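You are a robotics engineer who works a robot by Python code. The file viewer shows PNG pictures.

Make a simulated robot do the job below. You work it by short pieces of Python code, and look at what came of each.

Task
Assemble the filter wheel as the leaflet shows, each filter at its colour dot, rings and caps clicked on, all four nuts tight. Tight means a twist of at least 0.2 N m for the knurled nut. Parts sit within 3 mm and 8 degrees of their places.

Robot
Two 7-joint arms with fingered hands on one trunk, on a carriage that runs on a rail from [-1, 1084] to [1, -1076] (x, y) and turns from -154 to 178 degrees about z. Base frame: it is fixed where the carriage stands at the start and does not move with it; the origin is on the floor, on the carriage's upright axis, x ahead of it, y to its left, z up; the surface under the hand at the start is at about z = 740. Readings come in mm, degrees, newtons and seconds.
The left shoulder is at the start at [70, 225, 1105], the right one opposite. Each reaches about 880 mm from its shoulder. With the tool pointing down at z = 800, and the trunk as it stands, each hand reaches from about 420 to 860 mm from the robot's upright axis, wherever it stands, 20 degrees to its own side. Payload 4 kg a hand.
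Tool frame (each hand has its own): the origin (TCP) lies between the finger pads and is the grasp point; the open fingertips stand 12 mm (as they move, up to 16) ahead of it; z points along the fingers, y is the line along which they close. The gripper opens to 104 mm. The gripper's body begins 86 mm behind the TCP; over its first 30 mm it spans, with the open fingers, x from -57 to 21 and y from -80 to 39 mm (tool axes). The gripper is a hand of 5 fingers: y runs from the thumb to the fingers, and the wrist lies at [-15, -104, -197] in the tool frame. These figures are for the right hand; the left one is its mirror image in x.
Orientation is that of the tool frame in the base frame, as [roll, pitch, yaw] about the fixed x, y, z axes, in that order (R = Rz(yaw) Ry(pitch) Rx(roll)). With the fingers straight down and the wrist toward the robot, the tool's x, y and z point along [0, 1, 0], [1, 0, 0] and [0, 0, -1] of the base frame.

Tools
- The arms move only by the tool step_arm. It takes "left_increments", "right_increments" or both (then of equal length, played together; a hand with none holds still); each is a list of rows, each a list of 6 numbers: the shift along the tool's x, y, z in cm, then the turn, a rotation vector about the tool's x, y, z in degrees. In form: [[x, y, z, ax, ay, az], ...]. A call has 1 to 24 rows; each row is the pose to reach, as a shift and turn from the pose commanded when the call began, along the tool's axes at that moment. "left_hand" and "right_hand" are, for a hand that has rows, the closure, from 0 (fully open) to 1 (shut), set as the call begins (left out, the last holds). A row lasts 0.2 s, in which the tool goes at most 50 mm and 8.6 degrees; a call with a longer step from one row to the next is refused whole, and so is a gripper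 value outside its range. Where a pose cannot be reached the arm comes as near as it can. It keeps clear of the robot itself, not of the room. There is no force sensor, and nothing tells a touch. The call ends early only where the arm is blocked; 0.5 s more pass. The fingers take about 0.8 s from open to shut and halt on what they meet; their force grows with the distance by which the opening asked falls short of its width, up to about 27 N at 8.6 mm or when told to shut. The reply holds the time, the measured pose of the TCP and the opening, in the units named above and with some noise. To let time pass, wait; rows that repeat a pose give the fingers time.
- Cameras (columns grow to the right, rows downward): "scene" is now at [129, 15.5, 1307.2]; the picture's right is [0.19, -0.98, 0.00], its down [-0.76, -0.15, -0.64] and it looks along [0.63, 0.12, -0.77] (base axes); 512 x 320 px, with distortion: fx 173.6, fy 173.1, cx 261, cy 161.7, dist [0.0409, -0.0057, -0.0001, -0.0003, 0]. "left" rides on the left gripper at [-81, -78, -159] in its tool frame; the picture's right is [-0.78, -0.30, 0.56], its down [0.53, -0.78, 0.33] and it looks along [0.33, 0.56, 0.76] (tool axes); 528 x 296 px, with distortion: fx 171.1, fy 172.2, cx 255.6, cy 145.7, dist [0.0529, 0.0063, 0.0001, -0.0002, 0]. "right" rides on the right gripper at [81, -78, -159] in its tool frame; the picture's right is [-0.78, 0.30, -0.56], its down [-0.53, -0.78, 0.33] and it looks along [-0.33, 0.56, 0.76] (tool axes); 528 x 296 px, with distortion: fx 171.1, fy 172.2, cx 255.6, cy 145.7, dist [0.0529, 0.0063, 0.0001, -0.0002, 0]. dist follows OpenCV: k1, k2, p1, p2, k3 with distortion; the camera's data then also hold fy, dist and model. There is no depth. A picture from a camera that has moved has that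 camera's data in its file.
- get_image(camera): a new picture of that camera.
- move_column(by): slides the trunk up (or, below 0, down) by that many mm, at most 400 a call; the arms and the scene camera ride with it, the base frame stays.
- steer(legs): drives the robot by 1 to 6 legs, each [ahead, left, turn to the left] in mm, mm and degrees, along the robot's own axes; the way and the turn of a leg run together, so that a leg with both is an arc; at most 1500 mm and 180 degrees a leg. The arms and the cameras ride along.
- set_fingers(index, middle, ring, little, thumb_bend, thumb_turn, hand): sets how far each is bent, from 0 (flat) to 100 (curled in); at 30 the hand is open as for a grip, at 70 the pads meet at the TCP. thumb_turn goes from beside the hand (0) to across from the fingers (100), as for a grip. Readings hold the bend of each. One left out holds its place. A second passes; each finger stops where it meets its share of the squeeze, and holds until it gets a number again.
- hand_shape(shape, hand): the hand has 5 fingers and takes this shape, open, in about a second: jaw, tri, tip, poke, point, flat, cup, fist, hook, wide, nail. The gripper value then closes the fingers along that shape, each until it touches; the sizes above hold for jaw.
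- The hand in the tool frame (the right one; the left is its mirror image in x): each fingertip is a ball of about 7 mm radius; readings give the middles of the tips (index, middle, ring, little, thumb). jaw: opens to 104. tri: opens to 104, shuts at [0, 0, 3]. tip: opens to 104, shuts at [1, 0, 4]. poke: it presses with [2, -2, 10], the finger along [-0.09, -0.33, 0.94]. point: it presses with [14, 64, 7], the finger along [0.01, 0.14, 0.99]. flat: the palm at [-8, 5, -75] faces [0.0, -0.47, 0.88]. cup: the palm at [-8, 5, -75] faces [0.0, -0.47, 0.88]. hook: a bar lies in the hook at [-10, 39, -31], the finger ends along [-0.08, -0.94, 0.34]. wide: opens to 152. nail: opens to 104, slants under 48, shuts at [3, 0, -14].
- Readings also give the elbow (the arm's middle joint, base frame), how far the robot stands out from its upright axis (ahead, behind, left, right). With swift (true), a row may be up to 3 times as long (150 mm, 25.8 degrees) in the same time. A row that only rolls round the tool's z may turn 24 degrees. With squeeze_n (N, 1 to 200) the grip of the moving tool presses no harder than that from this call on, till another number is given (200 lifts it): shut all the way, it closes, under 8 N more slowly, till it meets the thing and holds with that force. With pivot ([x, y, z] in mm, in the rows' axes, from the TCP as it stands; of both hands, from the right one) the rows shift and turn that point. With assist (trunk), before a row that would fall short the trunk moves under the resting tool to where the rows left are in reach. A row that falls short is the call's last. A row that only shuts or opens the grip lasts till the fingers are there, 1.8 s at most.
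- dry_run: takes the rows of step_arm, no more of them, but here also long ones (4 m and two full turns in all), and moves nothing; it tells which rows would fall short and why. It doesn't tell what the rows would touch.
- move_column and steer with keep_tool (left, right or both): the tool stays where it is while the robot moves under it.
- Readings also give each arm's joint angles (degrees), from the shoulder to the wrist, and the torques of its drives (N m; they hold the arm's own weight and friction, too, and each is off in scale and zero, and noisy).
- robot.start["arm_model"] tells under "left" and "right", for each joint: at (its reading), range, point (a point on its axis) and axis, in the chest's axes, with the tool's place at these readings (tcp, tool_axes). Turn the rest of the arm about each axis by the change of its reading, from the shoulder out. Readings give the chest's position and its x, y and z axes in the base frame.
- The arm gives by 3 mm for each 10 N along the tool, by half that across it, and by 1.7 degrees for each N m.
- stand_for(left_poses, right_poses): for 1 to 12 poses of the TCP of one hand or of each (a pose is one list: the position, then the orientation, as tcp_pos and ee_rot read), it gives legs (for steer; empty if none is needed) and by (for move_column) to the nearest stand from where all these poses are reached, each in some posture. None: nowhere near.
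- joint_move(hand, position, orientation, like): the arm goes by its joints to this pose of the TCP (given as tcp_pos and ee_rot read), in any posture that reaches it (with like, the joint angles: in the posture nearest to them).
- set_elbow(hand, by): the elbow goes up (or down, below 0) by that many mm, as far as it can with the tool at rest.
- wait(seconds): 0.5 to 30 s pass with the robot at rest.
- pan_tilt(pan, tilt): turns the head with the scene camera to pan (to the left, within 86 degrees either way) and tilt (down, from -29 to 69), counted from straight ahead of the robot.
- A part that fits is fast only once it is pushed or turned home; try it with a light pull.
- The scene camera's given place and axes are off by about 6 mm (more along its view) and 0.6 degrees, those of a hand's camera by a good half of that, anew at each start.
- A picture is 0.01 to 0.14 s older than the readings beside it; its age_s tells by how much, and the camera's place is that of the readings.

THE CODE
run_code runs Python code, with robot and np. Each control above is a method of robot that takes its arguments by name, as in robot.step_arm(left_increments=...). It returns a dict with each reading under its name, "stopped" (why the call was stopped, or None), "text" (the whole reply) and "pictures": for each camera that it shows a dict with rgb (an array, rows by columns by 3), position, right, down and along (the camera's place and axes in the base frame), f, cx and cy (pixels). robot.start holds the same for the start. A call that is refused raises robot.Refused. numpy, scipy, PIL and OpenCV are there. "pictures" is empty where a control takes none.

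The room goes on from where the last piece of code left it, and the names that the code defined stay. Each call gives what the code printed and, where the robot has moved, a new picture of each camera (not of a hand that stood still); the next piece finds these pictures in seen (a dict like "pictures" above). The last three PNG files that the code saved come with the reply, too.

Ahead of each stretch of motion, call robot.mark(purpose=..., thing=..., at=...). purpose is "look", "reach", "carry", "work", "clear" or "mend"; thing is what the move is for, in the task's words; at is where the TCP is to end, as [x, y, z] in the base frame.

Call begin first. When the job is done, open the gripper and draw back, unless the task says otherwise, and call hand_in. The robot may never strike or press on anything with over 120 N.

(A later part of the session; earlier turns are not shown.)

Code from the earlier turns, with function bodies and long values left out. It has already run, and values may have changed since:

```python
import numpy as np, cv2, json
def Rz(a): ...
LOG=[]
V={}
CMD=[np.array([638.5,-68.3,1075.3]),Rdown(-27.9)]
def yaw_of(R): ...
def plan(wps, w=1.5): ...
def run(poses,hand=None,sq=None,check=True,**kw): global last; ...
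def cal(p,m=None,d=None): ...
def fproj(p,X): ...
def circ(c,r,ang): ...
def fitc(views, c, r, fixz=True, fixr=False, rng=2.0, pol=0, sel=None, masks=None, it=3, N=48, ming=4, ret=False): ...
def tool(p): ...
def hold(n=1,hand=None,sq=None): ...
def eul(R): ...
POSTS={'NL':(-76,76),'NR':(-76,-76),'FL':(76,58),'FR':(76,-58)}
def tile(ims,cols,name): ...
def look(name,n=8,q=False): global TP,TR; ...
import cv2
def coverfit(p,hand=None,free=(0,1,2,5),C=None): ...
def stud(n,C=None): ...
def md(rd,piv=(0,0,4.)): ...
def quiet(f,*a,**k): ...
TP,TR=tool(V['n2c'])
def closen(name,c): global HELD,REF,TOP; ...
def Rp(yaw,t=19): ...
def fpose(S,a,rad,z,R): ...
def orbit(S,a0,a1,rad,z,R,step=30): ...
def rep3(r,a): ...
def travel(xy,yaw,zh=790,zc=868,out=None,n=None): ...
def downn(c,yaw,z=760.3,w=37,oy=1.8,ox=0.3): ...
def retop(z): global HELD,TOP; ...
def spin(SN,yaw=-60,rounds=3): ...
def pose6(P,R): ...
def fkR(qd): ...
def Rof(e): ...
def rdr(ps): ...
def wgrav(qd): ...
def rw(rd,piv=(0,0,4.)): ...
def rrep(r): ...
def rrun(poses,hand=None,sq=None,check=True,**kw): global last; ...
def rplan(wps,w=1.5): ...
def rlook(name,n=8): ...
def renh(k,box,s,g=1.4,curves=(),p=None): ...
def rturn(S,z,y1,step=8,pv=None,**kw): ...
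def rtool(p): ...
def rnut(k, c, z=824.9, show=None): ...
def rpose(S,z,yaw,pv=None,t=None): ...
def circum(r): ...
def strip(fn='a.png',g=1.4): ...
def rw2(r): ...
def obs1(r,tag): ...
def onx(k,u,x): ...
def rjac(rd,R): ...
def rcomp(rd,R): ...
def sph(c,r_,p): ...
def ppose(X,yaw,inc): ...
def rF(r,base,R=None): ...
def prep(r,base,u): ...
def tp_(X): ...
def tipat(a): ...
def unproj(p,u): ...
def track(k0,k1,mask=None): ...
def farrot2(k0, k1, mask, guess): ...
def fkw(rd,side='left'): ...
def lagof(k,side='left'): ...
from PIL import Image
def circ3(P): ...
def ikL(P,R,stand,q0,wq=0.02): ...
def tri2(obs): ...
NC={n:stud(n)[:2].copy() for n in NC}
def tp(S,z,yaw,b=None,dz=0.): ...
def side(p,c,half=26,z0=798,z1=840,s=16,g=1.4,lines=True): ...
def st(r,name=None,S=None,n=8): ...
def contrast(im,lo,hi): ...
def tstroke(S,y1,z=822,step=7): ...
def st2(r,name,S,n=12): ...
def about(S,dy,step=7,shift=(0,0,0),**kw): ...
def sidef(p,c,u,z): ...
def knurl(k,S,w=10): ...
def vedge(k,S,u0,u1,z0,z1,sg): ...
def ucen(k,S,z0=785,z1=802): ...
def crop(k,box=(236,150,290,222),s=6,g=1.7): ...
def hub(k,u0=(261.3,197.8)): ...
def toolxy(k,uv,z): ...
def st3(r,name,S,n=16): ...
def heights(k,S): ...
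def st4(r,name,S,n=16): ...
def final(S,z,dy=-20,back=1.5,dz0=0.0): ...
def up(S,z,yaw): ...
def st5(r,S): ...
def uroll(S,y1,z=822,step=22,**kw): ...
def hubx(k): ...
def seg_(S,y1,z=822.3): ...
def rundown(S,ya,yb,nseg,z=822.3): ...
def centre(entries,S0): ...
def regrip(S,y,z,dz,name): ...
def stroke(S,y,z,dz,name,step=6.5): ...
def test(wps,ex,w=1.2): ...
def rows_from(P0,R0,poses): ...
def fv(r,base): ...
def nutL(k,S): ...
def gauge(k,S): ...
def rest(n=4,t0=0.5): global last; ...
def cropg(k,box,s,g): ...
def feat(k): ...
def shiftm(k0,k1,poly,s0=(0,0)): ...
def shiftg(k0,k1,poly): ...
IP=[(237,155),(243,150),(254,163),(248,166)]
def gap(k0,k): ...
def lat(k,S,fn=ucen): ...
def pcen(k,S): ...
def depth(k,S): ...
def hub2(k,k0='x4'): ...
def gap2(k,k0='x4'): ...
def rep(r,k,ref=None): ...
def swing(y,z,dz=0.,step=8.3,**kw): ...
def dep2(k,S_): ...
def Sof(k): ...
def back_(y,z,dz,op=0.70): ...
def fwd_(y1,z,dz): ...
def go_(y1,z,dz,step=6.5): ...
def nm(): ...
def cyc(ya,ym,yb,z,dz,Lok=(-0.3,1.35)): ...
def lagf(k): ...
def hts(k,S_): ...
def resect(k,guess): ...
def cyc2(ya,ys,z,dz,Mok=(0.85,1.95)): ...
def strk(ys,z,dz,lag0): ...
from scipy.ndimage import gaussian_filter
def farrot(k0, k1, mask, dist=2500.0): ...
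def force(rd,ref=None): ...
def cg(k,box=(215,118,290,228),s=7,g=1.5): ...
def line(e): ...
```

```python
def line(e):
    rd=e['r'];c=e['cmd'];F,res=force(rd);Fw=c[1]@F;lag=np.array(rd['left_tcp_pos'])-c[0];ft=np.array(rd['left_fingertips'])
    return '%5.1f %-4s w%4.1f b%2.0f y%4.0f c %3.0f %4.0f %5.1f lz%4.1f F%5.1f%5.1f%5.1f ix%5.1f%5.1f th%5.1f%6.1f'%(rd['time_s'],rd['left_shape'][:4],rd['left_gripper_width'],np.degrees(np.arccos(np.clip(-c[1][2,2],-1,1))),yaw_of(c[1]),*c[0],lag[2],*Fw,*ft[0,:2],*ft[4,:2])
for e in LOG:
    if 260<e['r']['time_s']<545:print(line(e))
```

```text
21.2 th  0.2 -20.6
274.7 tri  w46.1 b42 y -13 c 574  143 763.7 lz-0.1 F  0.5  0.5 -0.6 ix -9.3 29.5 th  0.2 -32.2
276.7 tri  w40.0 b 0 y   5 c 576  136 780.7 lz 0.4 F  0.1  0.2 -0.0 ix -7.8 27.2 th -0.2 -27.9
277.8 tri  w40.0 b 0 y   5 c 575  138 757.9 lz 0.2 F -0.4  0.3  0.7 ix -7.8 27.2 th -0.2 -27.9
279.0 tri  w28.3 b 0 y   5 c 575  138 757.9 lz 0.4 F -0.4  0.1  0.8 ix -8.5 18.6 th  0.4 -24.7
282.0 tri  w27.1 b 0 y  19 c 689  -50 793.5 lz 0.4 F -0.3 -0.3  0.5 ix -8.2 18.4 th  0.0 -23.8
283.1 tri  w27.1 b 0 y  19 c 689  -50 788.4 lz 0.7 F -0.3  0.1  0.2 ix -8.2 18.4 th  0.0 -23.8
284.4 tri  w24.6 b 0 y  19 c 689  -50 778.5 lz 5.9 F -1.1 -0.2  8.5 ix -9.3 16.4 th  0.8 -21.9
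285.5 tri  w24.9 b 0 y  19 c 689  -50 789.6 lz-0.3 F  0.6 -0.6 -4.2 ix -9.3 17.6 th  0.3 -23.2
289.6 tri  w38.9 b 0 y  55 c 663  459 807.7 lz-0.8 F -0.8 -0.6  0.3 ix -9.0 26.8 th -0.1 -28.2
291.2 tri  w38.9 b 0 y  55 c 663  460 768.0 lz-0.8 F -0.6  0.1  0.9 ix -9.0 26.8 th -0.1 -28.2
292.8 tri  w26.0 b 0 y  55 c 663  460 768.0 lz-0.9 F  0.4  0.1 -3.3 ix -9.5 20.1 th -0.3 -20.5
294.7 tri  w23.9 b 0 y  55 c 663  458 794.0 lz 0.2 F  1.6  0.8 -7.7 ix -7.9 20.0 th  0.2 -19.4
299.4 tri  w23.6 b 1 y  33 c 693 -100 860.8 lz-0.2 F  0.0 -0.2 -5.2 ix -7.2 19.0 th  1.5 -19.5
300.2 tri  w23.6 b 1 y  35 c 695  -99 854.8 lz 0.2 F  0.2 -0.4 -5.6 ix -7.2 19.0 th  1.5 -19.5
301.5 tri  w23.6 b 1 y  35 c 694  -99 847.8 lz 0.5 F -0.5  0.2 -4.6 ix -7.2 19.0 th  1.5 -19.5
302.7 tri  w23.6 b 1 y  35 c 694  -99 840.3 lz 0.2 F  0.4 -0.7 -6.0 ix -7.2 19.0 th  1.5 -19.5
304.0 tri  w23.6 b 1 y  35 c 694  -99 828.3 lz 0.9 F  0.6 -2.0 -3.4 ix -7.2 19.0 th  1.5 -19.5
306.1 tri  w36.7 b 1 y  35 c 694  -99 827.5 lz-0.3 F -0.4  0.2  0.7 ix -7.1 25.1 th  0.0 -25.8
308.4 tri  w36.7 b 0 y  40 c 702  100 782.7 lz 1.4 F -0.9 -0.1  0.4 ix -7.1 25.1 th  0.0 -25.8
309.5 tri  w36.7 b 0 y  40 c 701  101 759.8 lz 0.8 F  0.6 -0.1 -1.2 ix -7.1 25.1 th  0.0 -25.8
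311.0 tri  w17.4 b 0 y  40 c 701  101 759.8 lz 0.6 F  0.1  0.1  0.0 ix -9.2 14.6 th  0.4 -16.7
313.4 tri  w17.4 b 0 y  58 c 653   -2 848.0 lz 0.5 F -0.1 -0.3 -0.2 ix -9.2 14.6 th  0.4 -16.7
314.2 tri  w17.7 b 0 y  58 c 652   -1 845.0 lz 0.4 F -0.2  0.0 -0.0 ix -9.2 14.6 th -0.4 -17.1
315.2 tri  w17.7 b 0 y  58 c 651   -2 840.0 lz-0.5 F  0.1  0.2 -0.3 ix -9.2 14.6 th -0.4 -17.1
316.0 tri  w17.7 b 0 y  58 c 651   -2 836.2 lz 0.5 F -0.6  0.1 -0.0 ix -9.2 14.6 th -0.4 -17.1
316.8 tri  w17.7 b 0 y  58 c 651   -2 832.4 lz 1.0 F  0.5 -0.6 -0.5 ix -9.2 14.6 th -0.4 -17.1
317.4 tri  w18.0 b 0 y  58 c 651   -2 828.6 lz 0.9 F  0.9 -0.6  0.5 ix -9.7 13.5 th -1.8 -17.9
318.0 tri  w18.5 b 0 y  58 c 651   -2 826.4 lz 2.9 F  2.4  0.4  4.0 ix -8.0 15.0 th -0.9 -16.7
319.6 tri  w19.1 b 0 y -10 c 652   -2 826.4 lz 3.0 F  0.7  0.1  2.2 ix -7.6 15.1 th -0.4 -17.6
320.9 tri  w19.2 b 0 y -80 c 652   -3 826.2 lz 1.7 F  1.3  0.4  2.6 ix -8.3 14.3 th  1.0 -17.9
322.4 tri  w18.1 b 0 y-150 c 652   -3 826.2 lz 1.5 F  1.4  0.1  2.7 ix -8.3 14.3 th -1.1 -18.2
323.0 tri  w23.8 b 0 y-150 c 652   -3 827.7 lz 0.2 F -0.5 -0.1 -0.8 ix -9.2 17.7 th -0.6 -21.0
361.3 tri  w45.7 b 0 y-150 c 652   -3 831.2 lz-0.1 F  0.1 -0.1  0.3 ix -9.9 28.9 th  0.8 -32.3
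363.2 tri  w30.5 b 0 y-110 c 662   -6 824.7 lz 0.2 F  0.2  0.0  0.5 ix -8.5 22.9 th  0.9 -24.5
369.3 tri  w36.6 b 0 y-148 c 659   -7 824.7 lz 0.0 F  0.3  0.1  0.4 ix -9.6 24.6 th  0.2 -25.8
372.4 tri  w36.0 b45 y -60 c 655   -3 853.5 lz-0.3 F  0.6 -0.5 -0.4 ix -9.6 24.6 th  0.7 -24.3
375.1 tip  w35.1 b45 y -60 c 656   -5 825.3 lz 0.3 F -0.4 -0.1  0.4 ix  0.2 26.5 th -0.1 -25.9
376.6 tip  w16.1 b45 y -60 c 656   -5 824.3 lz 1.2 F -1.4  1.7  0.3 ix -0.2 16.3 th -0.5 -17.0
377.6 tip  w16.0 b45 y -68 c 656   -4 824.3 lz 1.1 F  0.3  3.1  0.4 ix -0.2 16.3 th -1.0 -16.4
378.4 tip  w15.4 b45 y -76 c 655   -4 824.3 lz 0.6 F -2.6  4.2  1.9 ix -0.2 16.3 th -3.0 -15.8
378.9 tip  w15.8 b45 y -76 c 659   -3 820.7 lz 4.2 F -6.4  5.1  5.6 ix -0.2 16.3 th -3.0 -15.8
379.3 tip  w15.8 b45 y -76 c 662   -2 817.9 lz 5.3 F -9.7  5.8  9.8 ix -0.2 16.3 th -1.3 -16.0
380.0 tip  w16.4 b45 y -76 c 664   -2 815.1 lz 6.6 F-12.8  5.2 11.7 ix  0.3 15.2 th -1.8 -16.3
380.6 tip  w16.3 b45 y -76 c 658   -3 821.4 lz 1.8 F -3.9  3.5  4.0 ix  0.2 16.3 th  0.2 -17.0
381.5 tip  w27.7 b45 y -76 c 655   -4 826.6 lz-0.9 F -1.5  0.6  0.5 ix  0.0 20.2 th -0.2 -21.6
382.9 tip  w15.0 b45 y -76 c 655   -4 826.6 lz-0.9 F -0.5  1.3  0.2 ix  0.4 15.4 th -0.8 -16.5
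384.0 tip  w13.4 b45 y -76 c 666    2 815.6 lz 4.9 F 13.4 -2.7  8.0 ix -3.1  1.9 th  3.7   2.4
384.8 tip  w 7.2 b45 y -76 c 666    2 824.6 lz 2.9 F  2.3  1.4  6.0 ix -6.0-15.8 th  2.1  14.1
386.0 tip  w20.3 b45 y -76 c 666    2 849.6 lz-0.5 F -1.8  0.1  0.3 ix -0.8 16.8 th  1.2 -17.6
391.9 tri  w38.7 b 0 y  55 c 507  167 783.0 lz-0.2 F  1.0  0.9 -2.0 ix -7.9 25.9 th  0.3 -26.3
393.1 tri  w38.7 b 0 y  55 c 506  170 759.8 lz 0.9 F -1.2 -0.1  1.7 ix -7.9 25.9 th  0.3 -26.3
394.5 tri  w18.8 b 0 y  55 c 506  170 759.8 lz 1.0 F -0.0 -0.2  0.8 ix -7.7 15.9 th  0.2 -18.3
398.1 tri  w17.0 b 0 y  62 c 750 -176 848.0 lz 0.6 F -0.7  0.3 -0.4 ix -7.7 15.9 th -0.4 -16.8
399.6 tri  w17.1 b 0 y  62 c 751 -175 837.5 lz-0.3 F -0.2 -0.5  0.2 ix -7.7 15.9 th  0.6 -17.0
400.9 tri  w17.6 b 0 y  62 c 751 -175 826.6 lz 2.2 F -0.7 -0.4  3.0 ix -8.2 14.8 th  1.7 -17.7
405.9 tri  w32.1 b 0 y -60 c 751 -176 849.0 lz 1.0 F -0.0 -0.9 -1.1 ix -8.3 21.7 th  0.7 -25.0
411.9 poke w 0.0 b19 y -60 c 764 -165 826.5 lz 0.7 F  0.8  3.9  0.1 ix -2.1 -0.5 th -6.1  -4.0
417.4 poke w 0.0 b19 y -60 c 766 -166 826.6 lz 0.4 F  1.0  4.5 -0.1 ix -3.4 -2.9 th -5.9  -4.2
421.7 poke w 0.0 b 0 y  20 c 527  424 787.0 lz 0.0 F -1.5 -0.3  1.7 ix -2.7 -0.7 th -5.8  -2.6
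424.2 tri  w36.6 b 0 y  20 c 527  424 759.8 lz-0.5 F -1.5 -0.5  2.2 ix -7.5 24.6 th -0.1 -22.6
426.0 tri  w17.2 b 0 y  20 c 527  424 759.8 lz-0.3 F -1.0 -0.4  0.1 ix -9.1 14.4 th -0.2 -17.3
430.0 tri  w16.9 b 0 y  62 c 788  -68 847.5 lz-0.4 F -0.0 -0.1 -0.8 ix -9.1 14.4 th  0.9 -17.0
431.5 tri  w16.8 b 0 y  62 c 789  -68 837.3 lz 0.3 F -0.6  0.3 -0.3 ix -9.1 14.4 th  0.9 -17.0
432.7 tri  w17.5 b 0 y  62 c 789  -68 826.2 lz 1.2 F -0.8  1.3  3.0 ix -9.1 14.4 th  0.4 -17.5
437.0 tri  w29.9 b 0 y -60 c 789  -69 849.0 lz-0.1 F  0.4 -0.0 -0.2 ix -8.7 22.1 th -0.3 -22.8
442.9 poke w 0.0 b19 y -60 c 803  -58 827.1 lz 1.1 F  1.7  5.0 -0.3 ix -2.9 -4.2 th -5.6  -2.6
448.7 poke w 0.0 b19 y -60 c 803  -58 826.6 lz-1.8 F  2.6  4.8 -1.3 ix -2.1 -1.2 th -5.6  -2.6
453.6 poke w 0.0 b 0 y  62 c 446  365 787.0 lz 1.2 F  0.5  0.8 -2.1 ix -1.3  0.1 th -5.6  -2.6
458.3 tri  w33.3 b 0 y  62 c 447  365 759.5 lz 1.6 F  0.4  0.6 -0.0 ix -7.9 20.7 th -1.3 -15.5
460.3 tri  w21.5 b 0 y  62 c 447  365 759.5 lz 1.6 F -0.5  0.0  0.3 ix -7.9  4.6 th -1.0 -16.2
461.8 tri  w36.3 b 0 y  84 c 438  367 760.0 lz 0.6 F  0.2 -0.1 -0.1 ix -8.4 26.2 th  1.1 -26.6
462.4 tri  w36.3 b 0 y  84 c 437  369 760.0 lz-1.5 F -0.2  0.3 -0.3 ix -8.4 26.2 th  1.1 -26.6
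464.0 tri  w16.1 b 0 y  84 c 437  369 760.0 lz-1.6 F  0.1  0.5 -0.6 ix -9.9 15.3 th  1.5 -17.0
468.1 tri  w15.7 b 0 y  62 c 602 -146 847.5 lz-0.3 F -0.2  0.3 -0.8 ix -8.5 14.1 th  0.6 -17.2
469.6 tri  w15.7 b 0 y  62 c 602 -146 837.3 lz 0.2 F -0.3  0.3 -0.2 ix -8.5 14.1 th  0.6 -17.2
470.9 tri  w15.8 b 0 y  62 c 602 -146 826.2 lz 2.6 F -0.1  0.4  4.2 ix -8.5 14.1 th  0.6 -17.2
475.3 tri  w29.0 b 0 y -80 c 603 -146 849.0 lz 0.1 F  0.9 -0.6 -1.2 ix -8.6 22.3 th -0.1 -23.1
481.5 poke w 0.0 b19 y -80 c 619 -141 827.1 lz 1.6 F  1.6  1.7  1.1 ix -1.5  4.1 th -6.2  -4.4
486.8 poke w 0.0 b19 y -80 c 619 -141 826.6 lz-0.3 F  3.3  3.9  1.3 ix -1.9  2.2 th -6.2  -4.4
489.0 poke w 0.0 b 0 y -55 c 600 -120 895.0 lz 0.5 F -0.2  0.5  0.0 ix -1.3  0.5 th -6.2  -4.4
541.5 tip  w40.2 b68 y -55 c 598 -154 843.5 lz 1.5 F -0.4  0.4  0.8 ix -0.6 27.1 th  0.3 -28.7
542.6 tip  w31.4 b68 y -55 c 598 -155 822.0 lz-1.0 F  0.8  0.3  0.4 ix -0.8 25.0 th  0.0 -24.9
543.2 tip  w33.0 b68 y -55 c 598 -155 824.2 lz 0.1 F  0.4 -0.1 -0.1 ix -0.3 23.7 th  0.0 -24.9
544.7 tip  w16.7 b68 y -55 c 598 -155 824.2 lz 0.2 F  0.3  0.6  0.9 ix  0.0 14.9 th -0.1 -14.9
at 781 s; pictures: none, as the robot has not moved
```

```python
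for k,p in V.items():
    if not isinstance(p,dict) or 'read' not in p or 'cmd' not in p:continue
    rd=p['read'];c=p['cmd']
    if not (315<rd['time_s']<392 or 583<rd['time_s']<662):continue
    ft=np.array(rd['left_fingertips'])
    try:h=hubx(k)
    except Exception as e:h=None
    print('%-5s t %.1f %s b%.0f yaw %4.0f w %.1f'%(k,rd['time_s'],rd['left_shape'],np.degrees(np.arccos(np.clip(-c[1][2,2],-1,1))),yaw_of(c[1]),rd['left_gripper_width']),ft[0].tolist(),ft[4].tolist(),h)
print()
for e in LOG:
    if 583<e['r']['time_s']<662:print(line(e))
```

```text
9] [-12.49 -26.22]
n2d9  t 379.3 tip b45 yaw  -76 w 15.8 [-0.2, 16.3, 3.7] [-1.3, -16.0, 3.4] [-12.42 -26.37]
n2d13 t 380.0 tip b45 yaw  -76 w 16.4 [0.3, 15.2, 4.5] [-1.8, -16.3, 3.1] [-12.1  -26.82]
n2e   t 380.6 tip b45 yaw  -76 w 16.3 [0.2, 16.3, 4.2] [0.2, -17.0, 3.9] [-11.78 -26.87]
n2f   t 381.5 tip b45 yaw  -76 w 27.7 [0.0, 20.2, 4.4] [-0.2, -21.6, 2.8] [-16.64 -26.91]
n2g   t 382.9 tip b45 yaw  -76 w 15.0 [0.4, 15.4, 3.7] [-0.8, -16.5, 3.4] [-11.96 -26.98]
n2h   t 384.0 tip b45 yaw  -76 w 13.4 [-3.1, 1.9, -0.9] [3.7, 2.4, -5.1] [-14.12 -33.24]
n2i   t 386.0 tip b45 yaw  -76 w 20.3 [-0.8, 16.8, 4.2] [1.2, -17.6, 2.6] [-10.57 -29.09]
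m2    t 391.9 tri b0 yaw   55 w 38.7 [-7.9, 25.9, 4.2] [0.3, -26.3, 2.9] [-16.23 -32.37]
_w    t 378.4 tip b45 yaw  -76 w 15.4 [-0.2, 16.3, 3.7] [-3.0, -15.8, 2.9] [-16.41 -31.03]
v1    t 587.8 tip b0 yaw   62 w 36.7 [0.4, 24.9, 3.9] [0.4, -26.1, 3.1] [-13.22 -24.59]
v2    t 590.3 tip b0 yaw   62 w 21.5 [-1.2, 16.7, 3.3] [-0.5, -16.2, 3.2] [-11.64 -28.89]
v3    t 591.6 tip b0 yaw  -14 w 20.9 [-0.2, 16.5, 3.3] [-1.5, -17.3, 2.2] [-12.06 -28.68]
v4    t 593.0 tip b0 yaw  -90 w 21.0 [0.7, 16.3, 2.5] [-1.0, -18.1, 3.4] [-12.37 -29.  ]
v5    t 597.7 tip b0 yaw   62 w 21.6 [0.6, 17.4, 3.6] [0.7, -17.4, 2.3] [-11.71 -28.3 ]
v6    t 599.0 tip b0 yaw  -14 w 21.2 [0.6, 17.4, 3.6] [-1.1, -16.8, 2.6] [-12.15 -28.53]
w1    t 600.2 tip b0 yaw  -90 w 21.5 [0.6, 17.4, 3.6] [-1.1, -16.8, 2.6] [-12.22 -28.66]
w2    t 606.4 tip b0 yaw  -14 w 21.4 [-0.2, 16.5, 4.0] [-1.0, -18.2, 2.2] [-12.59 -29.03]
w3    t 607.6 tip b0 yaw  -90 w 22.8 [0.5, 15.5, 2.9] [-3.8, -17.7, 3.2] [-14.36 -29.19]
x1    t 611.3 tip b66 yaw -121 w 32.6 [-0.2, 22.8, 3.8] [0.3, -24.5, 3.1] [-17.59 -29.84]
x2    t 612.7 tip b66 yaw -121 w 16.8 [-1.3, 15.3, 4.0] [-0.6, -16.8, 3.3] [-11.7  -27.55]
x3    t 614.0 tip b66 yaw -147 w 16.6 [-0.1, 16.3, 4.4] [-0.7, -15.6, 2.3] [-12.13 -26.3 ]
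x4o   t 616.7 tip b66 yaw -120 w 29.9 [0.4, 23.1, 3.4] [-0.6, -23.9, 3.2] [-17.74 -30.15]
x4    t 618.1 tip b66 yaw -120 w 15.8 [-1.3, 16.2, 3.8] [-1.1, -17.0, 3.1] [-11.92 -27.37]
x5    t 619.5 tip b66 yaw -144 w 16.2 [-0.9, 15.9, 3.6] [-1.1, -15.2, 1.9] [-11.96 -26.38]
x6o   t 621.9 tip b66 yaw -120 w 31.6 [-0.2, 23.2, 4.2] [-0.2, -24.3, 2.8] [-16.95 -29.86]
x6    t 623.3 tip b66 yaw -120 w 15.6 [-1.0, 14.5, 4.3] [0.0, -16.2, 3.4] [-11.29 -27.16]
x7    t 624.3 tip b66 yaw -142 w 15.1 [0.9, 16.7, 3.9] [-0.9, -14.9, 2.4] [-12.   -25.77]
x8    t 625.9 tip b66 yaw -142 w 36.0 [-0.3, 25.2, 4.0] [0.0, -25.5, 3.2] [-16.53 -30.7 ]
y1    t 630.0 tip b0 yaw   62 w 35.8 [-0.3, 25.2, 4.0] [0.0, -25.5, 3.2] [-14.33 -27.42]
w4    t 634.6 tip b0 yaw -100 w 22.5 [-0.4, 16.4, 3.5] [1.4, -18.0, 1.2] [-11.02 -29.82]
w5    t 641.4 tip b0 yaw -100 w 20.1 [-1.5, 16.5, 3.8] [1.3, -17.6, 2.3] [-11.22 -28.16]
w6    t 647.6 tip b0 yaw  -19 w 23.2 [-0.7, 17.1, 2.4] [-0.6, -17.7, 2.4] [-12.46 -29.07]
w7    t 649.0 tip b0 yaw -100 w 21.6 [-0.4, 16.6, 4.0] [0.0, -17.4, 3.1] [-11.73 -29.12]
w8    t 655.8 tip b0 yaw  -19 w 22.4 [0.3, 15.5, 3.5] [-1.9, -18.3, 2.2] [-13.   -29.47]
w9    t 656.7 tip b0 yaw  -50 w 22.6 [0.3, 15.5, 3.5] [-1.9, -18.3, 2.2] [-12.42 -29.72]
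z0    t 659.2 tip b0 yaw  -22 w 23.4 [-2.9, 15.7, 3.5] [-0.1, -17.9, 1.6] [-11.53 -30.19]

587.8 tip  w36.7 b 0 y  62 c 783  -65 849.4 lz 0.0 F -0.3  0.1  0.6 ix  0.4 24.9 th  0.4 -26.1
589.0 tip  w32.1 b 0 y  62 c 784  -64 825.4 lz-1.3 F  0.5  0.2  0.2 ix -0.6 24.7 th  0.1 -24.4
590.3 tip  w21.5 b 0 y  62 c 784  -64 825.4 lz-1.6 F -0.1  0.7 -0.5 ix -1.2 16.7 th -0.5 -16.2
591.6 tip  w20.9 b 0 y -14 c 785  -65 825.4 lz-1.4 F -1.6  2.2 -1.5 ix -0.2 16.5 th -1.5 -17.3
593.0 tip  w21.0 b 0 y -90 c 784  -66 825.7 lz 0.6 F  1.1  2.9 -2.3 ix  0.7 16.3 th -1.0 -18.1
594.4 tip  w32.5 b 0 y -90 c 784  -66 825.7 lz 0.1 F  0.2  0.3  0.2 ix  0.2 24.1 th  0.0 -23.3
596.4 tip  w32.2 b 0 y  62 c 784  -64 825.9 lz 0.1 F  0.2 -0.0  0.4 ix  0.2 24.1 th  0.0 -23.3
597.7 tip  w21.6 b 0 y  62 c 784  -64 825.9 lz 0.9 F -0.4 -0.3  0.3 ix  0.6 17.4 th  0.7 -17.4
599.0 tip  w21.2 b 0 y -14 c 785  -65 825.7 lz 0.1 F -2.8  0.8 -0.4 ix  0.6 17.4 th -1.1 -16.8
600.2 tip  w21.5 b 0 y -90 c 784  -66 825.7 lz 0.2 F -0.2  2.8  0.5 ix  0.6 17.4 th -1.1 -16.8
601.6 tip  w30.5 b 0 y -90 c 784  -66 825.7 lz-0.6 F  0.3  0.1  0.2 ix  0.0 21.9 th  0.2 -23.8
603.7 tip  w31.3 b 0 y  62 c 784  -64 825.9 lz 0.5 F  0.5  0.1  0.5 ix  0.0 21.9 th  0.2 -23.8
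605.1 tip  w22.9 b 0 y  62 c 784  -64 825.9 lz 0.4 F -0.1  0.2  0.2 ix -0.2 16.5 th -0.6 -17.0
606.4 tip  w21.4 b 0 y -14 c 785  -65 825.7 lz 0.7 F -1.0  2.8  0.5 ix -0.2 16.5 th -1.0 -18.2
607.6 tip  w22.8 b 0 y -90 c 784  -66 825.7 lz-0.2 F -3.8  0.9 -0.4 ix  0.5 15.5 th -3.8 -17.7
609.0 tip  w32.2 b 0 y -90 c 784  -66 825.7 lz 0.1 F  0.4  0.5  0.2 ix -0.2 22.8 th -0.9 -23.3
611.3 tip  w32.6 b66 y-121 c 781  -63 823.2 lz-0.4 F -0.7  1.5  0.9 ix -0.2 22.8 th  0.3 -24.5
612.7 tip  w16.8 b66 y-121 c 781  -63 822.3 lz 0.6 F -0.5  1.0  0.4 ix -1.3 15.3 th -0.6 -16.8
614.0 tip  w16.6 b66 y-147 c 782  -62 822.4 lz 0.4 F  2.3  2.6  2.0 ix -0.1 16.3 th -0.7 -15.6
615.4 tip  w30.0 b66 y-147 c 782  -62 822.4 lz 0.3 F  0.0  2.6  0.3 ix  0.4 23.1 th -0.6 -23.9
616.7 tip  w29.9 b66 y-120 c 781  -63 822.6 lz-1.2 F  0.1  1.3  0.2 ix  0.4 23.1 th -0.6 -23.9
618.1 tip  w15.8 b66 y-120 c 781  -63 822.6 lz-0.0 F  2.5  0.8  0.9 ix -1.3 16.2 th -1.1 -17.0
619.5 tip  w16.2 b66 y-144 c 782  -62 822.6 lz 0.1 F  2.9  1.7  0.9 ix -0.9 15.9 th -1.1 -15.2
620.9 tip  w31.7 b66 y-144 c 782  -62 822.6 lz 0.7 F -0.5  3.6  0.6 ix -0.2 23.2 th -0.2 -24.3
621.9 tip  w31.6 b66 y-120 c 782  -64 822.7 lz-0.5 F  0.2  0.6  0.4 ix -0.2 23.2 th -0.2 -24.3
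623.3 tip  w15.6 b66 y-120 c 782  -64 822.7 lz-0.5 F  2.9  0.0  0.9 ix -1.0 14.5 th  0.0 -16.2
624.3 tip  w15.1 b66 y-142 c 783  -63 822.7 lz 0.1 F  7.1 -1.8  1.3 ix  0.9 16.7 th -0.9 -14.9
625.9 tip  w36.0 b66 y-142 c 783  -63 822.7 lz-1.2 F -0.3  3.3  0.3 ix -0.3 25.2 th  0.0 -25.5
630.0 tip  w35.8 b 0 y  62 c 752 -174 848.4 lz 0.5 F  0.2  0.3  0.7 ix -0.3 25.2 th  0.0 -25.5
631.1 tip  w34.1 b 0 y  62 c 753 -174 826.0 lz-0.7 F -0.3  0.5 -0.0 ix -0.1 23.8 th -0.1 -23.8
632.5 tip  w23.6 b 0 y  62 c 753 -174 826.0 lz-0.6 F -1.4 -0.2 -0.5 ix -1.1 16.1 th  0.7 -19.1
634.6 tip  w22.5 b 0 y-100 c 752 -176 825.8 lz 0.0 F  3.7 -2.1  0.2 ix -0.4 16.4 th  1.4 -18.0
635.7 tip  w30.2 b 0 y-100 c 752 -176 825.8 lz-1.0 F  0.3  0.3 -0.2 ix  0.2 22.2 th  1.5 -22.7
637.9 tip  w29.6 b 0 y  62 c 753 -174 825.8 lz 0.0 F  0.5  0.5  0.0 ix  0.2 22.2 th  0.1 -22.3
639.1 tip  w20.9 b 0 y  62 c 753 -174 825.8 lz-0.3 F -1.3 -1.6 -0.8 ix -1.6 16.2 th  0.5 -18.3
641.4 tip  w20.1 b 0 y-100 c 752 -176 825.6 lz-0.5 F  3.7 -0.4 -0.3 ix -1.5 16.5 th  1.3 -17.6
642.7 tip  w31.8 b 0 y-100 c 752 -176 825.6 lz 0.4 F  0.2  0.6  0.6 ix  0.4 22.8 th -0.7 -23.6
644.9 tip  w32.0 b 0 y  62 c 753 -174 825.6 lz-0.5 F  0.9  0.7 -0.3 ix  0.4 22.8 th -0.7 -23.6
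646.2 tip  w23.8 b 0 y  62 c 753 -174 825.6 lz-0.8 F -1.9 -0.6 -0.6 ix -0.7 17.1 th  0.8 -18.7
647.6 tip  w23.2 b 0 y -19 c 753 -175 825.4 lz 0.0 F -2.2  0.0 -0.2 ix -0.7 17.1 th -0.6 -17.7
649.0 tip  w21.6 b 0 y-100 c 752 -176 825.4 lz 0.2 F  2.3 -0.1 -0.8 ix -0.4 16.6 th  0.0 -17.4
650.3 tip  w33.3 b 0 y-100 c 752 -176 825.4 lz 0.0 F  0.3  0.5 -0.3 ix -0.4 22.8 th  0.3 -23.2
652.5 tip  w33.4 b 0 y  62 c 752 -174 825.6 lz-0.3 F  0.0  0.6 -0.0 ix -0.4 22.8 th  0.3 -23.2
654.5 tip  w24.1 b 0 y  62 c 752 -174 825.6 lz-0.8 F -0.7  0.3 -0.5 ix -0.2 16.1 th -0.5 -19.7
655.8 tip  w22.4 b 0 y -19 c 753 -175 825.4 lz 1.1 F  2.9  0.1  0.3 ix  0.3 15.5 th -1.9 -18.3
656.7 tip  w22.6 b 0 y -50 c 753 -175 825.4 lz-0.2 F  1.2 -1.5 -0.2 ix  0.3 15.5 th -1.9 -18.3
657.5 tip  w27.3 b 0 y -50 c 753 -175 825.4 lz-0.5 F  0.2 -0.1  0.8 ix -0.4 19.0 th -2.3 -19.6
658.4 tip  w26.5 b 0 y -22 c 753 -175 826.6 lz 0.3 F  0.0  0.0  0.5 ix -0.4 19.0 th -2.3 -19.6
659.2 tip  w23.4 b 0 y -22 c 753 -175 826.6 lz-1.9 F  2.3  4.2  0.4 ix -2.9 15.7 th -0.1 -17.9
660.5 tip  w32.6 b 0 y -22 c 753 -175 826.6 lz-0.4 F -0.4 -0.0  0.8 ix -0.7 23.0 th  0.9 -24.2
at 781 s; pictures: none, as the robot has not moved
```

```python
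S=np.array([603.8,-148.6])
P0,R0=CMD[0].copy(),CMD[1].copy();P1,R1=up(S,846,-35)
robot.mark(purpose='reach',thing='near-right knurled nut',at=[float(v) for v in up(S,821.5,-35)[0]])
ps=plan([(P0+[0,0,24],R0,14),(P1+[0,0,6],R1,40,13),(P1,R1,10)])
print(len(ps))
r=quiet(run,ps,0.68,200,swift=True);k=nm();p=look(k,24,q=True)
C0=(np.array([697.,-92.5,811.]),Rz(-14))
P,R,info,e=coverfit(p,C=C0);print(P,eul(R),info,TP-CMD[0],np.array(r['left_tcp_pos'])-CMD[0]);COV=(P,R)
print({n:stud(n)[:2].round(1) for n in POSTS})
im=cv2.resize(np.clip(p['rgb']*1.3,0,255).astype(np.uint8),None,fx=3,fy=3,interpolation=cv2.INTER_CUBIC)
for u in e:cv2.circle(im,(int(u[0]*3+1),int(u[1]*3+1)),1,(255,255,0),-1)
for n in POSTS:
    for u in fproj(p,circ(stud(n)+[0,0,13.5],12.5,np.linspace(0,6.28,24))):cv2.circle(im,(int(u[0]*3+1),int(u[1]*3+1)),1,(255,0,255),-1)
Image.fromarray(im).save('a.png')
```

```text
13
[696.22 -91.91 811.01] [  0.     0.   -15.01] (16, 0.093) [ 0.87  1.35 -0.49] [ 0.63  0.1  -0.3 ]
{'NL': array([642.7,   0.4]), 'NR': array([ 603.5, -145.7]), 'FL': array([784.1, -56.6]), 'FR': array([ 754.2, -167.6])}
at 785 s; pictures: scene, left, a.png
```

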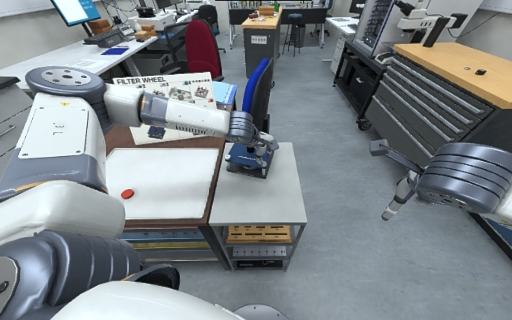

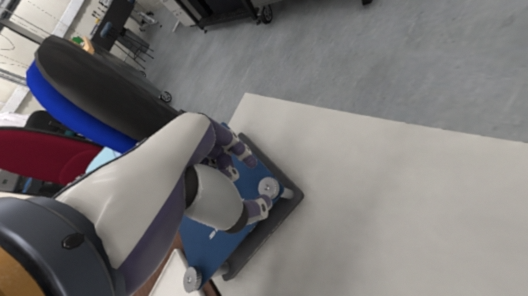

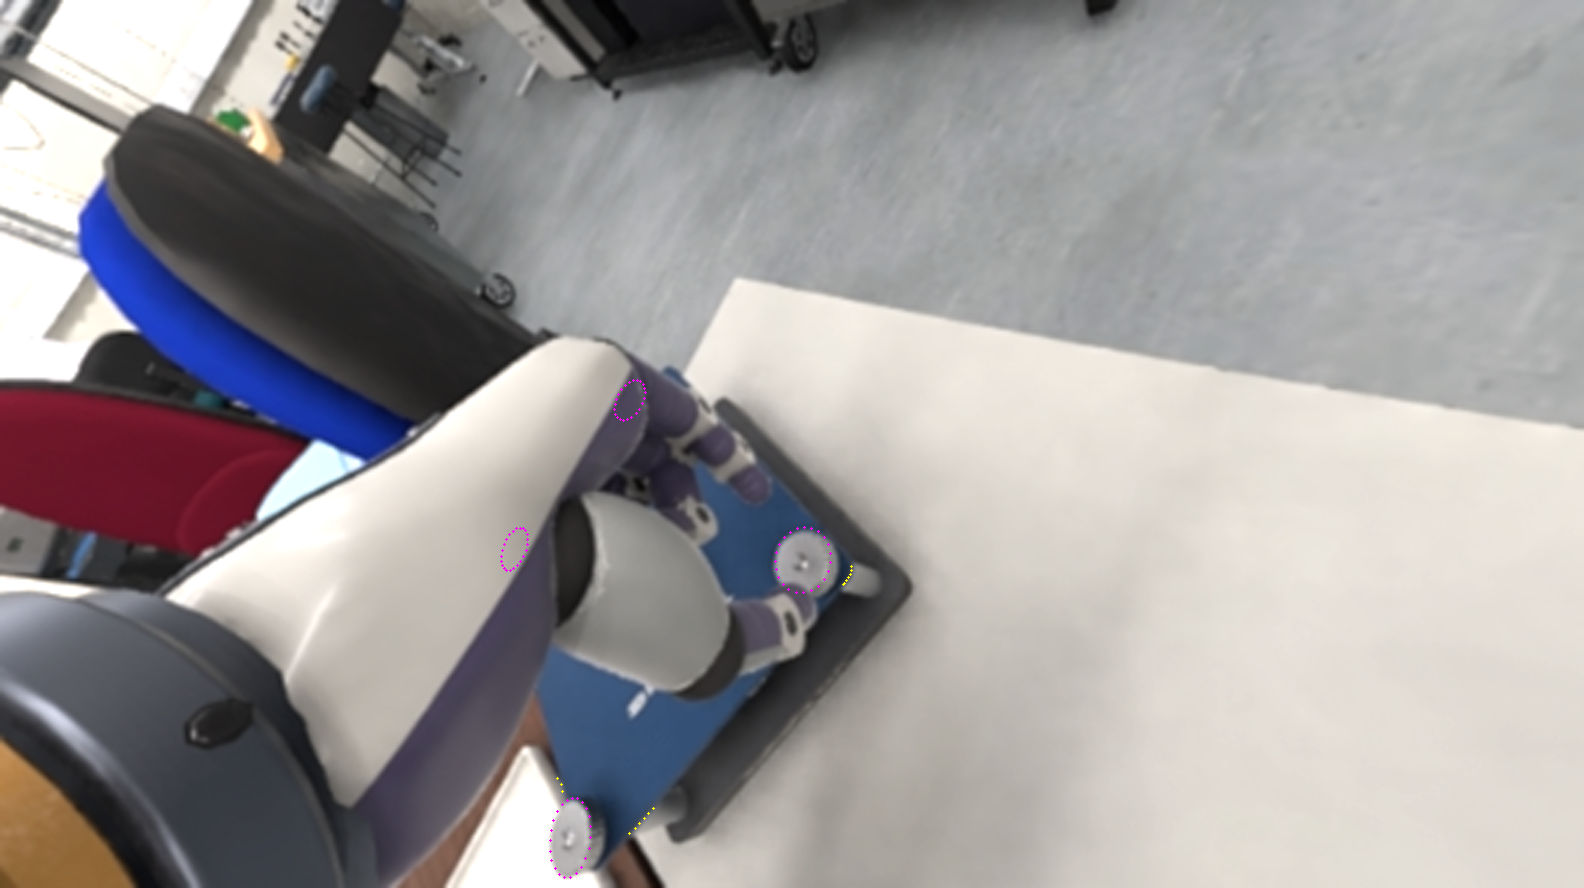

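```python
p=look('a36',64,q=True)
for n in ('NR','NL'):
    x,info=fitc([p],np.r_[stud(n)[:2],824.6],12.3,pol=-1,sel=lambda p_,X,c:((X[:,:2]-c[:2])@((c[:2]-p_['position'][:2])/np.linalg.norm(c[:2]-p_['position'][:2]))>-2));print(n,x.round(2),info)
def topv(p,c,z,half=18,s=14,g=1.0):
    u=np.arange(-half,half,1/s);XX,YY=np.meshgrid(-u,-u,indexing='ij');X=np.c_[c[0]+XX.ravel(),c[1]+YY.ravel(),np.full(XX.size,z)];uv=fproj(p,X).astype(np.float32)
    return np.clip(cv2.remap(p['rgb'].astype(np.float32)*g,uv[:,0].reshape(XX.shape),uv[:,1].reshape(XX.shape),cv2.INTER_LANCZOS4),0,255).astype(np.uint8)
a=topv(p,stud('NR'),824.6,g=1.3);b=topv(p,stud('NL'),824.6,g=1.3)
tile([a,b,crop('a36',(250,165,300,215),10,1.3)],3,'a.png');print(p['position'])
```

```text
NR [ 603.74 -144.47  824.6    12.08] (22, 0.11)
NL [642.95  -0.24 824.6   11.2 ] (8, 0.05)
[ 498.49 -171.82 1001.64]
at 785 s; pictures: a.png
```

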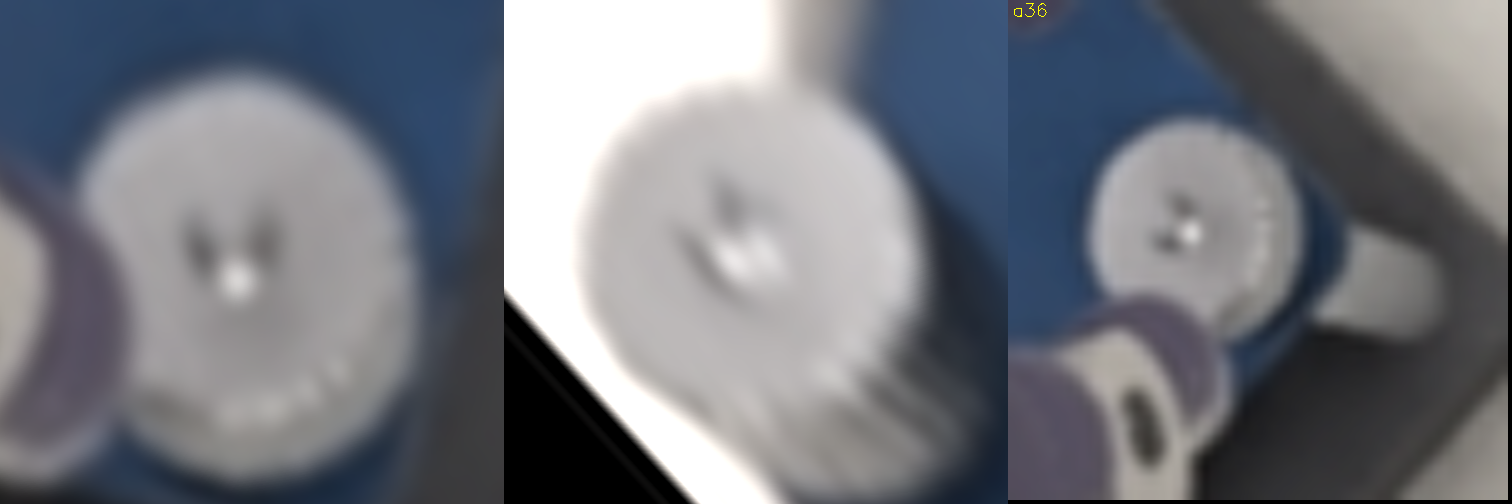

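```python
S=np.array([603.0,-146.0]);NC['NR']=S.copy()
r=quiet(run,[up(S,836,-35),up(S,826,-35),up(S,821.8,-35)])
robot.mark(purpose='work',thing='near-right knurled nut (check twist)',at=[float(v) for v in up(S,821.8,-110)[0]])
r=quiet(hold,1,0.84,8)
def rp(r):
    k=nm();look(k,16,q=True);ft=np.array(r['left_fingertips']);F,_=force(r);s=shiftg('x4',k,IP);c=np.array([246.,158.]);a=toolxy(k,c+s,-12)-toolxy(k,c,-12);h=hub2(k)-hub2('x4')
    print('%s t %.1f yaw %4.0f w %.1f hub %5.2f %5.2f ix %5.2f %5.2f F %s md %.2f'%(k,r['time_s'],yaw_of(CMD[1]),r['left_gripper_width'],h[0],h[1],a[0],a[1],F.round(1),md(r)[0]),ft[0,:2].tolist(),ft[4,:2].tolist());return k
k0=rp(r)
r=uroll(S,-50,821.8);k1=rp(r)
tile([crop(k,(236,150,296,222),7,1.3) for k in (k0,k1)],4,'a.png')
```

```text
a37 t 787.0 yaw  -35 w 22.5 hub  0.58 -3.78 ix -1.04  1.32 F [ 0.  -0.1  1.7] md 0.02 [-0.7, 14.4] [-0.2, -19.4]
a38 t 787.8 yaw  -50 w 22.1 hub -1.35 -3.26 ix -0.91  1.79 F [ 0.4 -1.2 -0.1] md 0.12 [0.3, 14.7] [-2.2, -20.0]
at 788 s; pictures: scene, left, a.png
```

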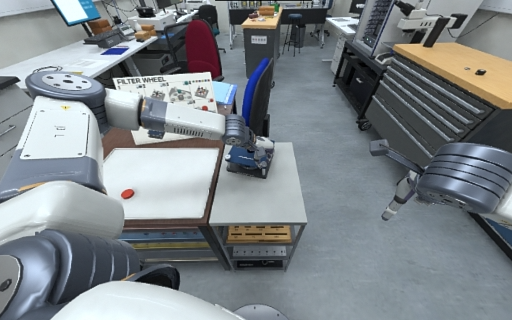

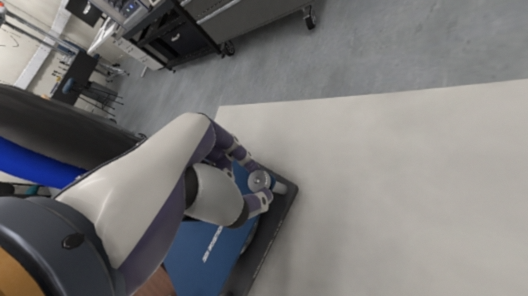

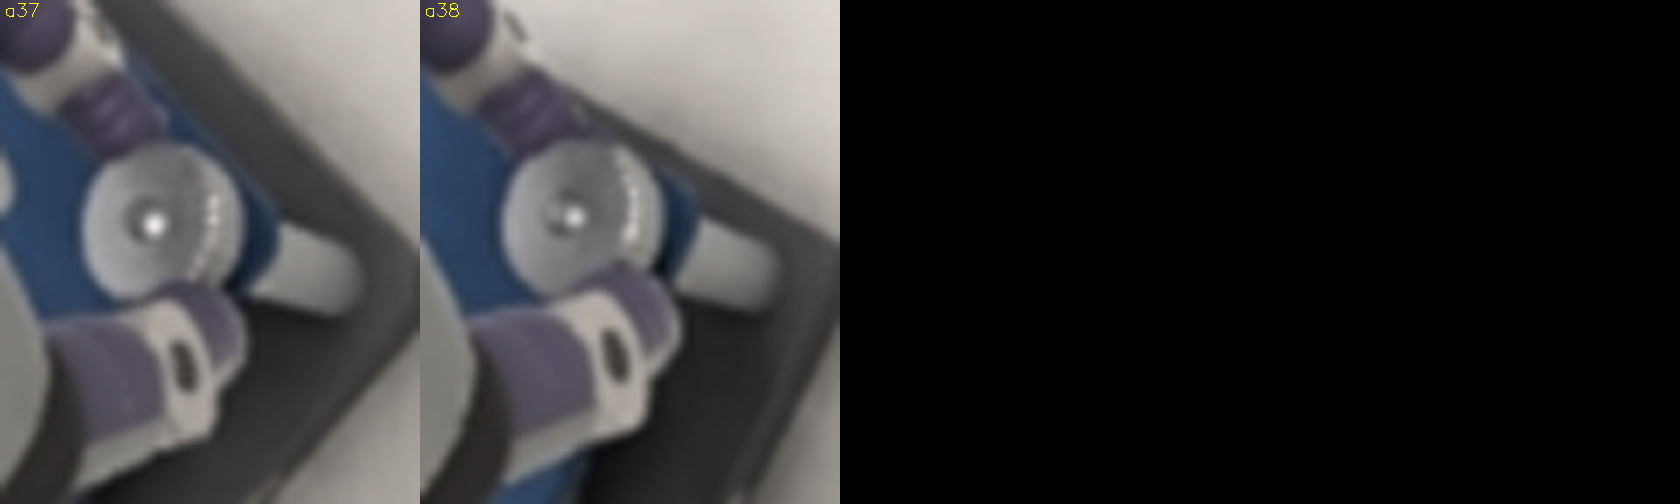

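```python
ks=[k1]
for y in np.arange(-56,-105,-6.):
    r=uroll(S,y,821.8);ks.append(rp(r));ft=np.array(r['left_fingertips'])
    if ft[4,0]<-8 or ft[0,1]-ft[4,1]<27:print('stop');break
tile([crop(k,(236,150,296,222),5,1.3) for k in ks],5,'a.png')
```

```text
a39 t 788.4 yaw  -56 w 21.0 hub -1.06 -3.31 ix -0.88  0.99 F [-2.5 -1.  -0.4] md 0.02 [-0.9, 15.2] [-1.7, -18.8]
a40 t 789.2 yaw  -62 w 21.8 hub -0.68 -3.52 ix -1.04  0.93 F [-2.  -0.6  0.2] md 0.14 [-0.8, 15.3] [0.5, -20.0]
a41 t 789.7 yaw  -68 w 22.7 hub  1.45 -3.65 ix -1.42  0.98 F [-0.7 -0.1  0.9] md 0.08 [-0.8, 15.3] [1.5, -20.6]
a42 t 790.3 yaw  -74 w 22.7 hub  0.92 -3.76 ix -0.64  0.78 F [-0.3  0.4  0.7] md 0.10 [-0.8, 15.3] [0.2, -19.5]
a43 t 791.0 yaw  -80 w 23.0 hub  2.40 -3.40 ix -1.02  0.82 F [2.8 0.2 0. ] md 0.16 [-0.8, 15.3] [2.0, -19.1]
a44 t 791.8 yaw  -86 w 22.7 hub  0.82 -3.10 ix -1.25  1.20 F [ 4.3  0.4 -0.9] md 0.16 [-0.8, 15.3] [0.6, -19.9]
a45 t 792.4 yaw  -92 w 22.8 hub  0.32 -2.85 ix -1.54  1.27 F [ 2.2 -0.1 -1.4] md 0.15 [-0.4, 15.6] [0.6, -19.9]
a46 t 793.2 yaw  -98 w 22.8 hub  0.22 -2.80 ix -1.66  1.44 F [ 1.5 -0.2 -0.6] md -0.01 [-1.5, 14.6] [-0.3, -19.1]
a47 t 793.9 yaw -104 w 22.8 hub -0.54 -2.78 ix -1.61  1.51 F [ 1.1  0.  -0.7] md 0.06 [-1.5, 14.6] [-1.6, -18.8]
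at 794 s; pictures: scene, left, a.png
```

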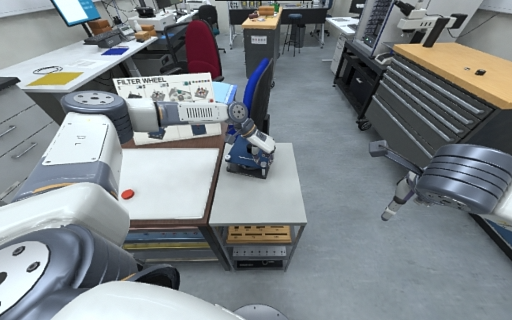

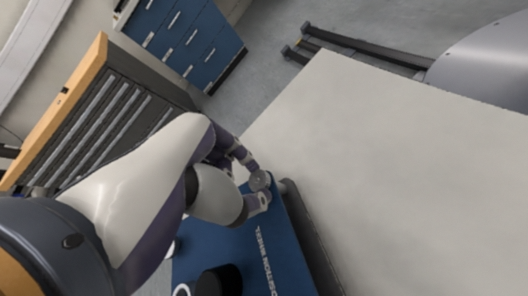

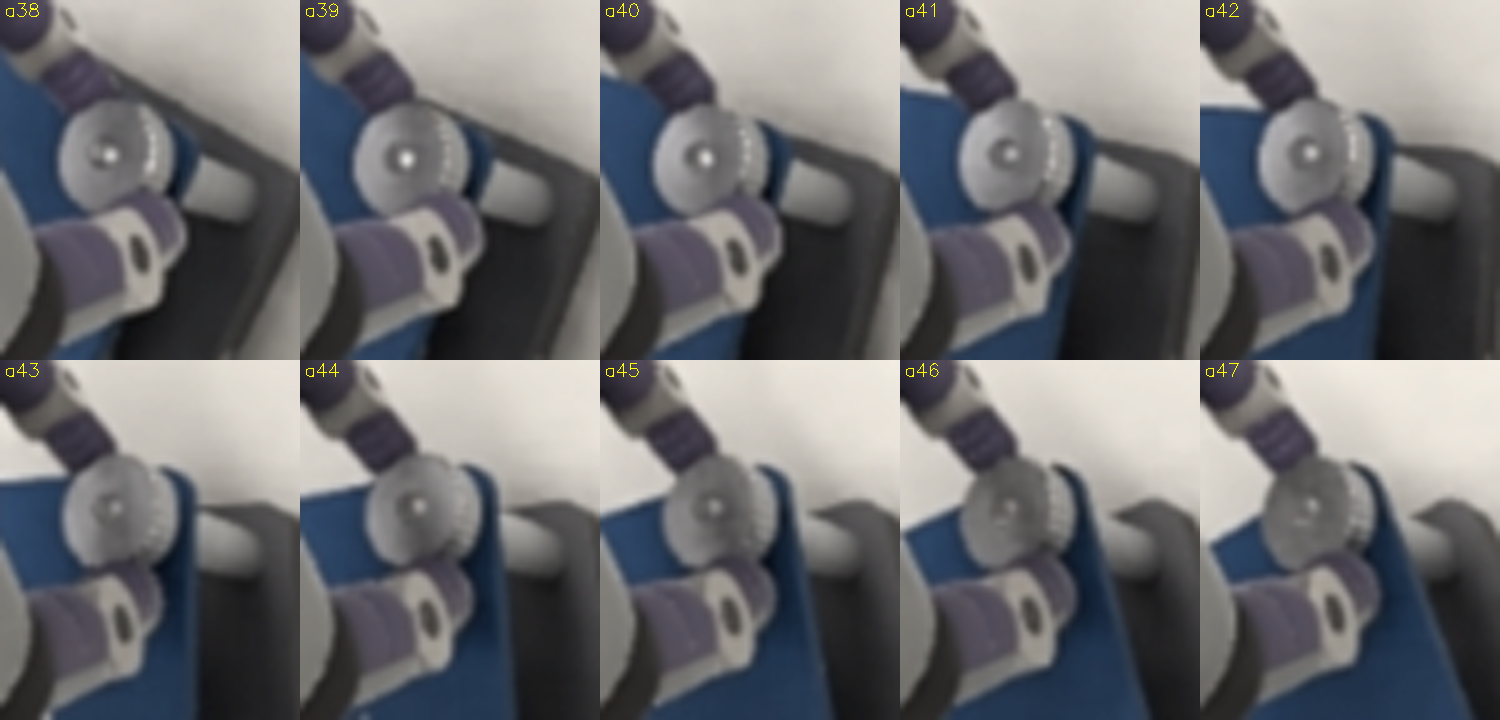

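```python
def nutc(k):
    # nut centre in the tool frame from its outline
    p=cal(V[k]);T,R_=tool(V[k]);c=T+R_@[0,-0.8,0.5];
    x,info=fitc([p],np.r_[c[:2],824.6],12.2,fixr=True,pol=-1,rng=4,sel=lambda p_,X,c_:np.abs((R_.T@(X-c_[:3]).T)[1])<8.5)
    return R_.T@(x[:3]-T),x,info
def studc(k):
    g=V[k]['rgb'].astype(float).mean(2);sub=gaussian_filter(g,0.6)[175:186,253:263];i=np.unravel_index(sub.argmax(),sub.shape);y0,x0=175+i[0],253+i[1]
    w=np.clip(g[y0-1:y0+2,x0-1:x0+2]-np.median(g[y0-4:y0+5,x0-4:x0+5]),0,None);yy,xx=np.mgrid[-1:2,-1:2];u=(x0+(w*xx).sum()/w.sum(),y0+(w*yy).sum()/w.sum());return toolxy(k,u,-2)[:2]
FLM=np.zeros((296,528),bool);FLM[4:110,4:520]=True
for i in range(37,48):
    k='a%d'%i;c,x,info=nutc(k);h=hub2(k)-hub2('x4');rd=V[k]['read'];cm=V[k]['cmd'];T,R_=tool(V[k]);lag=cm[1].T@((T+rd['left_tcp_pos'])/2-cm[0])
    print(k,'yaw %.0f read %.1f'%(yaw_of(cm[1]),yaw_of(R_)),'nut(tool)',c[:2].round(1),info,'stud',studc(k).round(1),'hub',h.round(2),'lag',lag[:2].round(1),'q',rd['left_joint angles'])
```

```text
a37 yaw -35 read -35.2 nut(tool) [-0.9 -1.3] (21, 0.18) stud [-3.4 -4.1] hub [ 0.58 -3.78] lag [1.  0.4] q [101.0, 58.8, -120.8, 113.6, 50.0, -47.2, 67.0]
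a38 yaw -50 read -50.0 nut(tool) [-1.2 -0.7] (20, 0.21) stud [-3.8 -3. ] hub [-1.35 -3.26] lag [1.5 0.2] q [103.1, 60.2, -123.4, 110.4, 61.8, -36.2, 43.9]
a39 yaw -56 read -56.2 nut(tool) [-0.  -0.9] (18, 0.15) stud [-2.7 -3. ] hub [-1.06 -3.31] lag [-0.6 -0.8] q [104.1, 60.3, -124.7, 108.8, 69.7, -32.6, 31.7]
a40 yaw -62 read -61.9 nut(tool) [ 0.2 -0.8] (16, 0.11) stud [-2.6 -2.9] hub [-0.68 -3.52] lag [0.8 0.7] q [102.0, 60.8, -122.3, 106.7, 77.9, -31.4, 18.3]
a41 yaw -68 read -68.3 nut(tool) [-1.5 -1.2] (16, 0.2) stud [-0.4  5.7] hub [ 1.45 -3.65] lag [ 1.2 -0.2] q [101.5, 60.8, -121.7, 104.7, 87.7, -30.7, 3.7]
a42 yaw -74 read -73.8 nut(tool) [-1.4 -0.9] (16, 0.13) stud [-4.1 -2.4] hub [ 0.92 -3.76] lag [1.1 0.3] q [99.9, 60.8, -119.7, 102.5, 96.7, -31.7, -10.0]
a43 yaw -80 read -80.2 nut(tool) [-2.6 -0.6] (12, 0.05) stud [-0.4  5.7] hub [ 2.4 -3.4] lag [ 1.9 -0.2] q [97.5, 60.7, -116.5, 100.0, 104.8, -34.4, -23.4]
a44 yaw -86 read -86.0 nut(tool) [-3.5 -0.6] (17, 0.08) stud [-6.6 -2.2] hub [ 0.82 -3.1 ] lag [ 3.1 -0.9] q [95.0, 60.3, -113.2, 97.3, 111.1, -37.8, -34.5]
a45 yaw -92 read -92.2 nut(tool) [-2.7 -0.7] (11, 0.05) stud [ 2.9 -2.2] hub [ 0.32 -2.85] lag [ 0.7 -1.2] q [92.8, 59.7, -110.2, 94.9, 116.1, -41.7, -44.4]
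a46 yaw -98 read -97.8 nut(tool) [-1.6 -0.7] (11, 0.08) stud [-4.5 -1.4] hub [ 0.22 -2.8 ] lag [ 0.4 -0.6] q [91.0, 58.8, -107.7, 92.5, 119.6, -45.7, -52.3]
a47 yaw -104 read -104.1 nut(tool) [-2.2 -1. ] (12, 0.17) stud [-4.8 -1.3] hub [-0.54 -2.78] lag [ 0.8 -0.8] q [89.2, 57.4, -105.3, 89.2, 123.1, -50.7, -60.4]
at 794 s; pictures: none, as the robot has not moved
```

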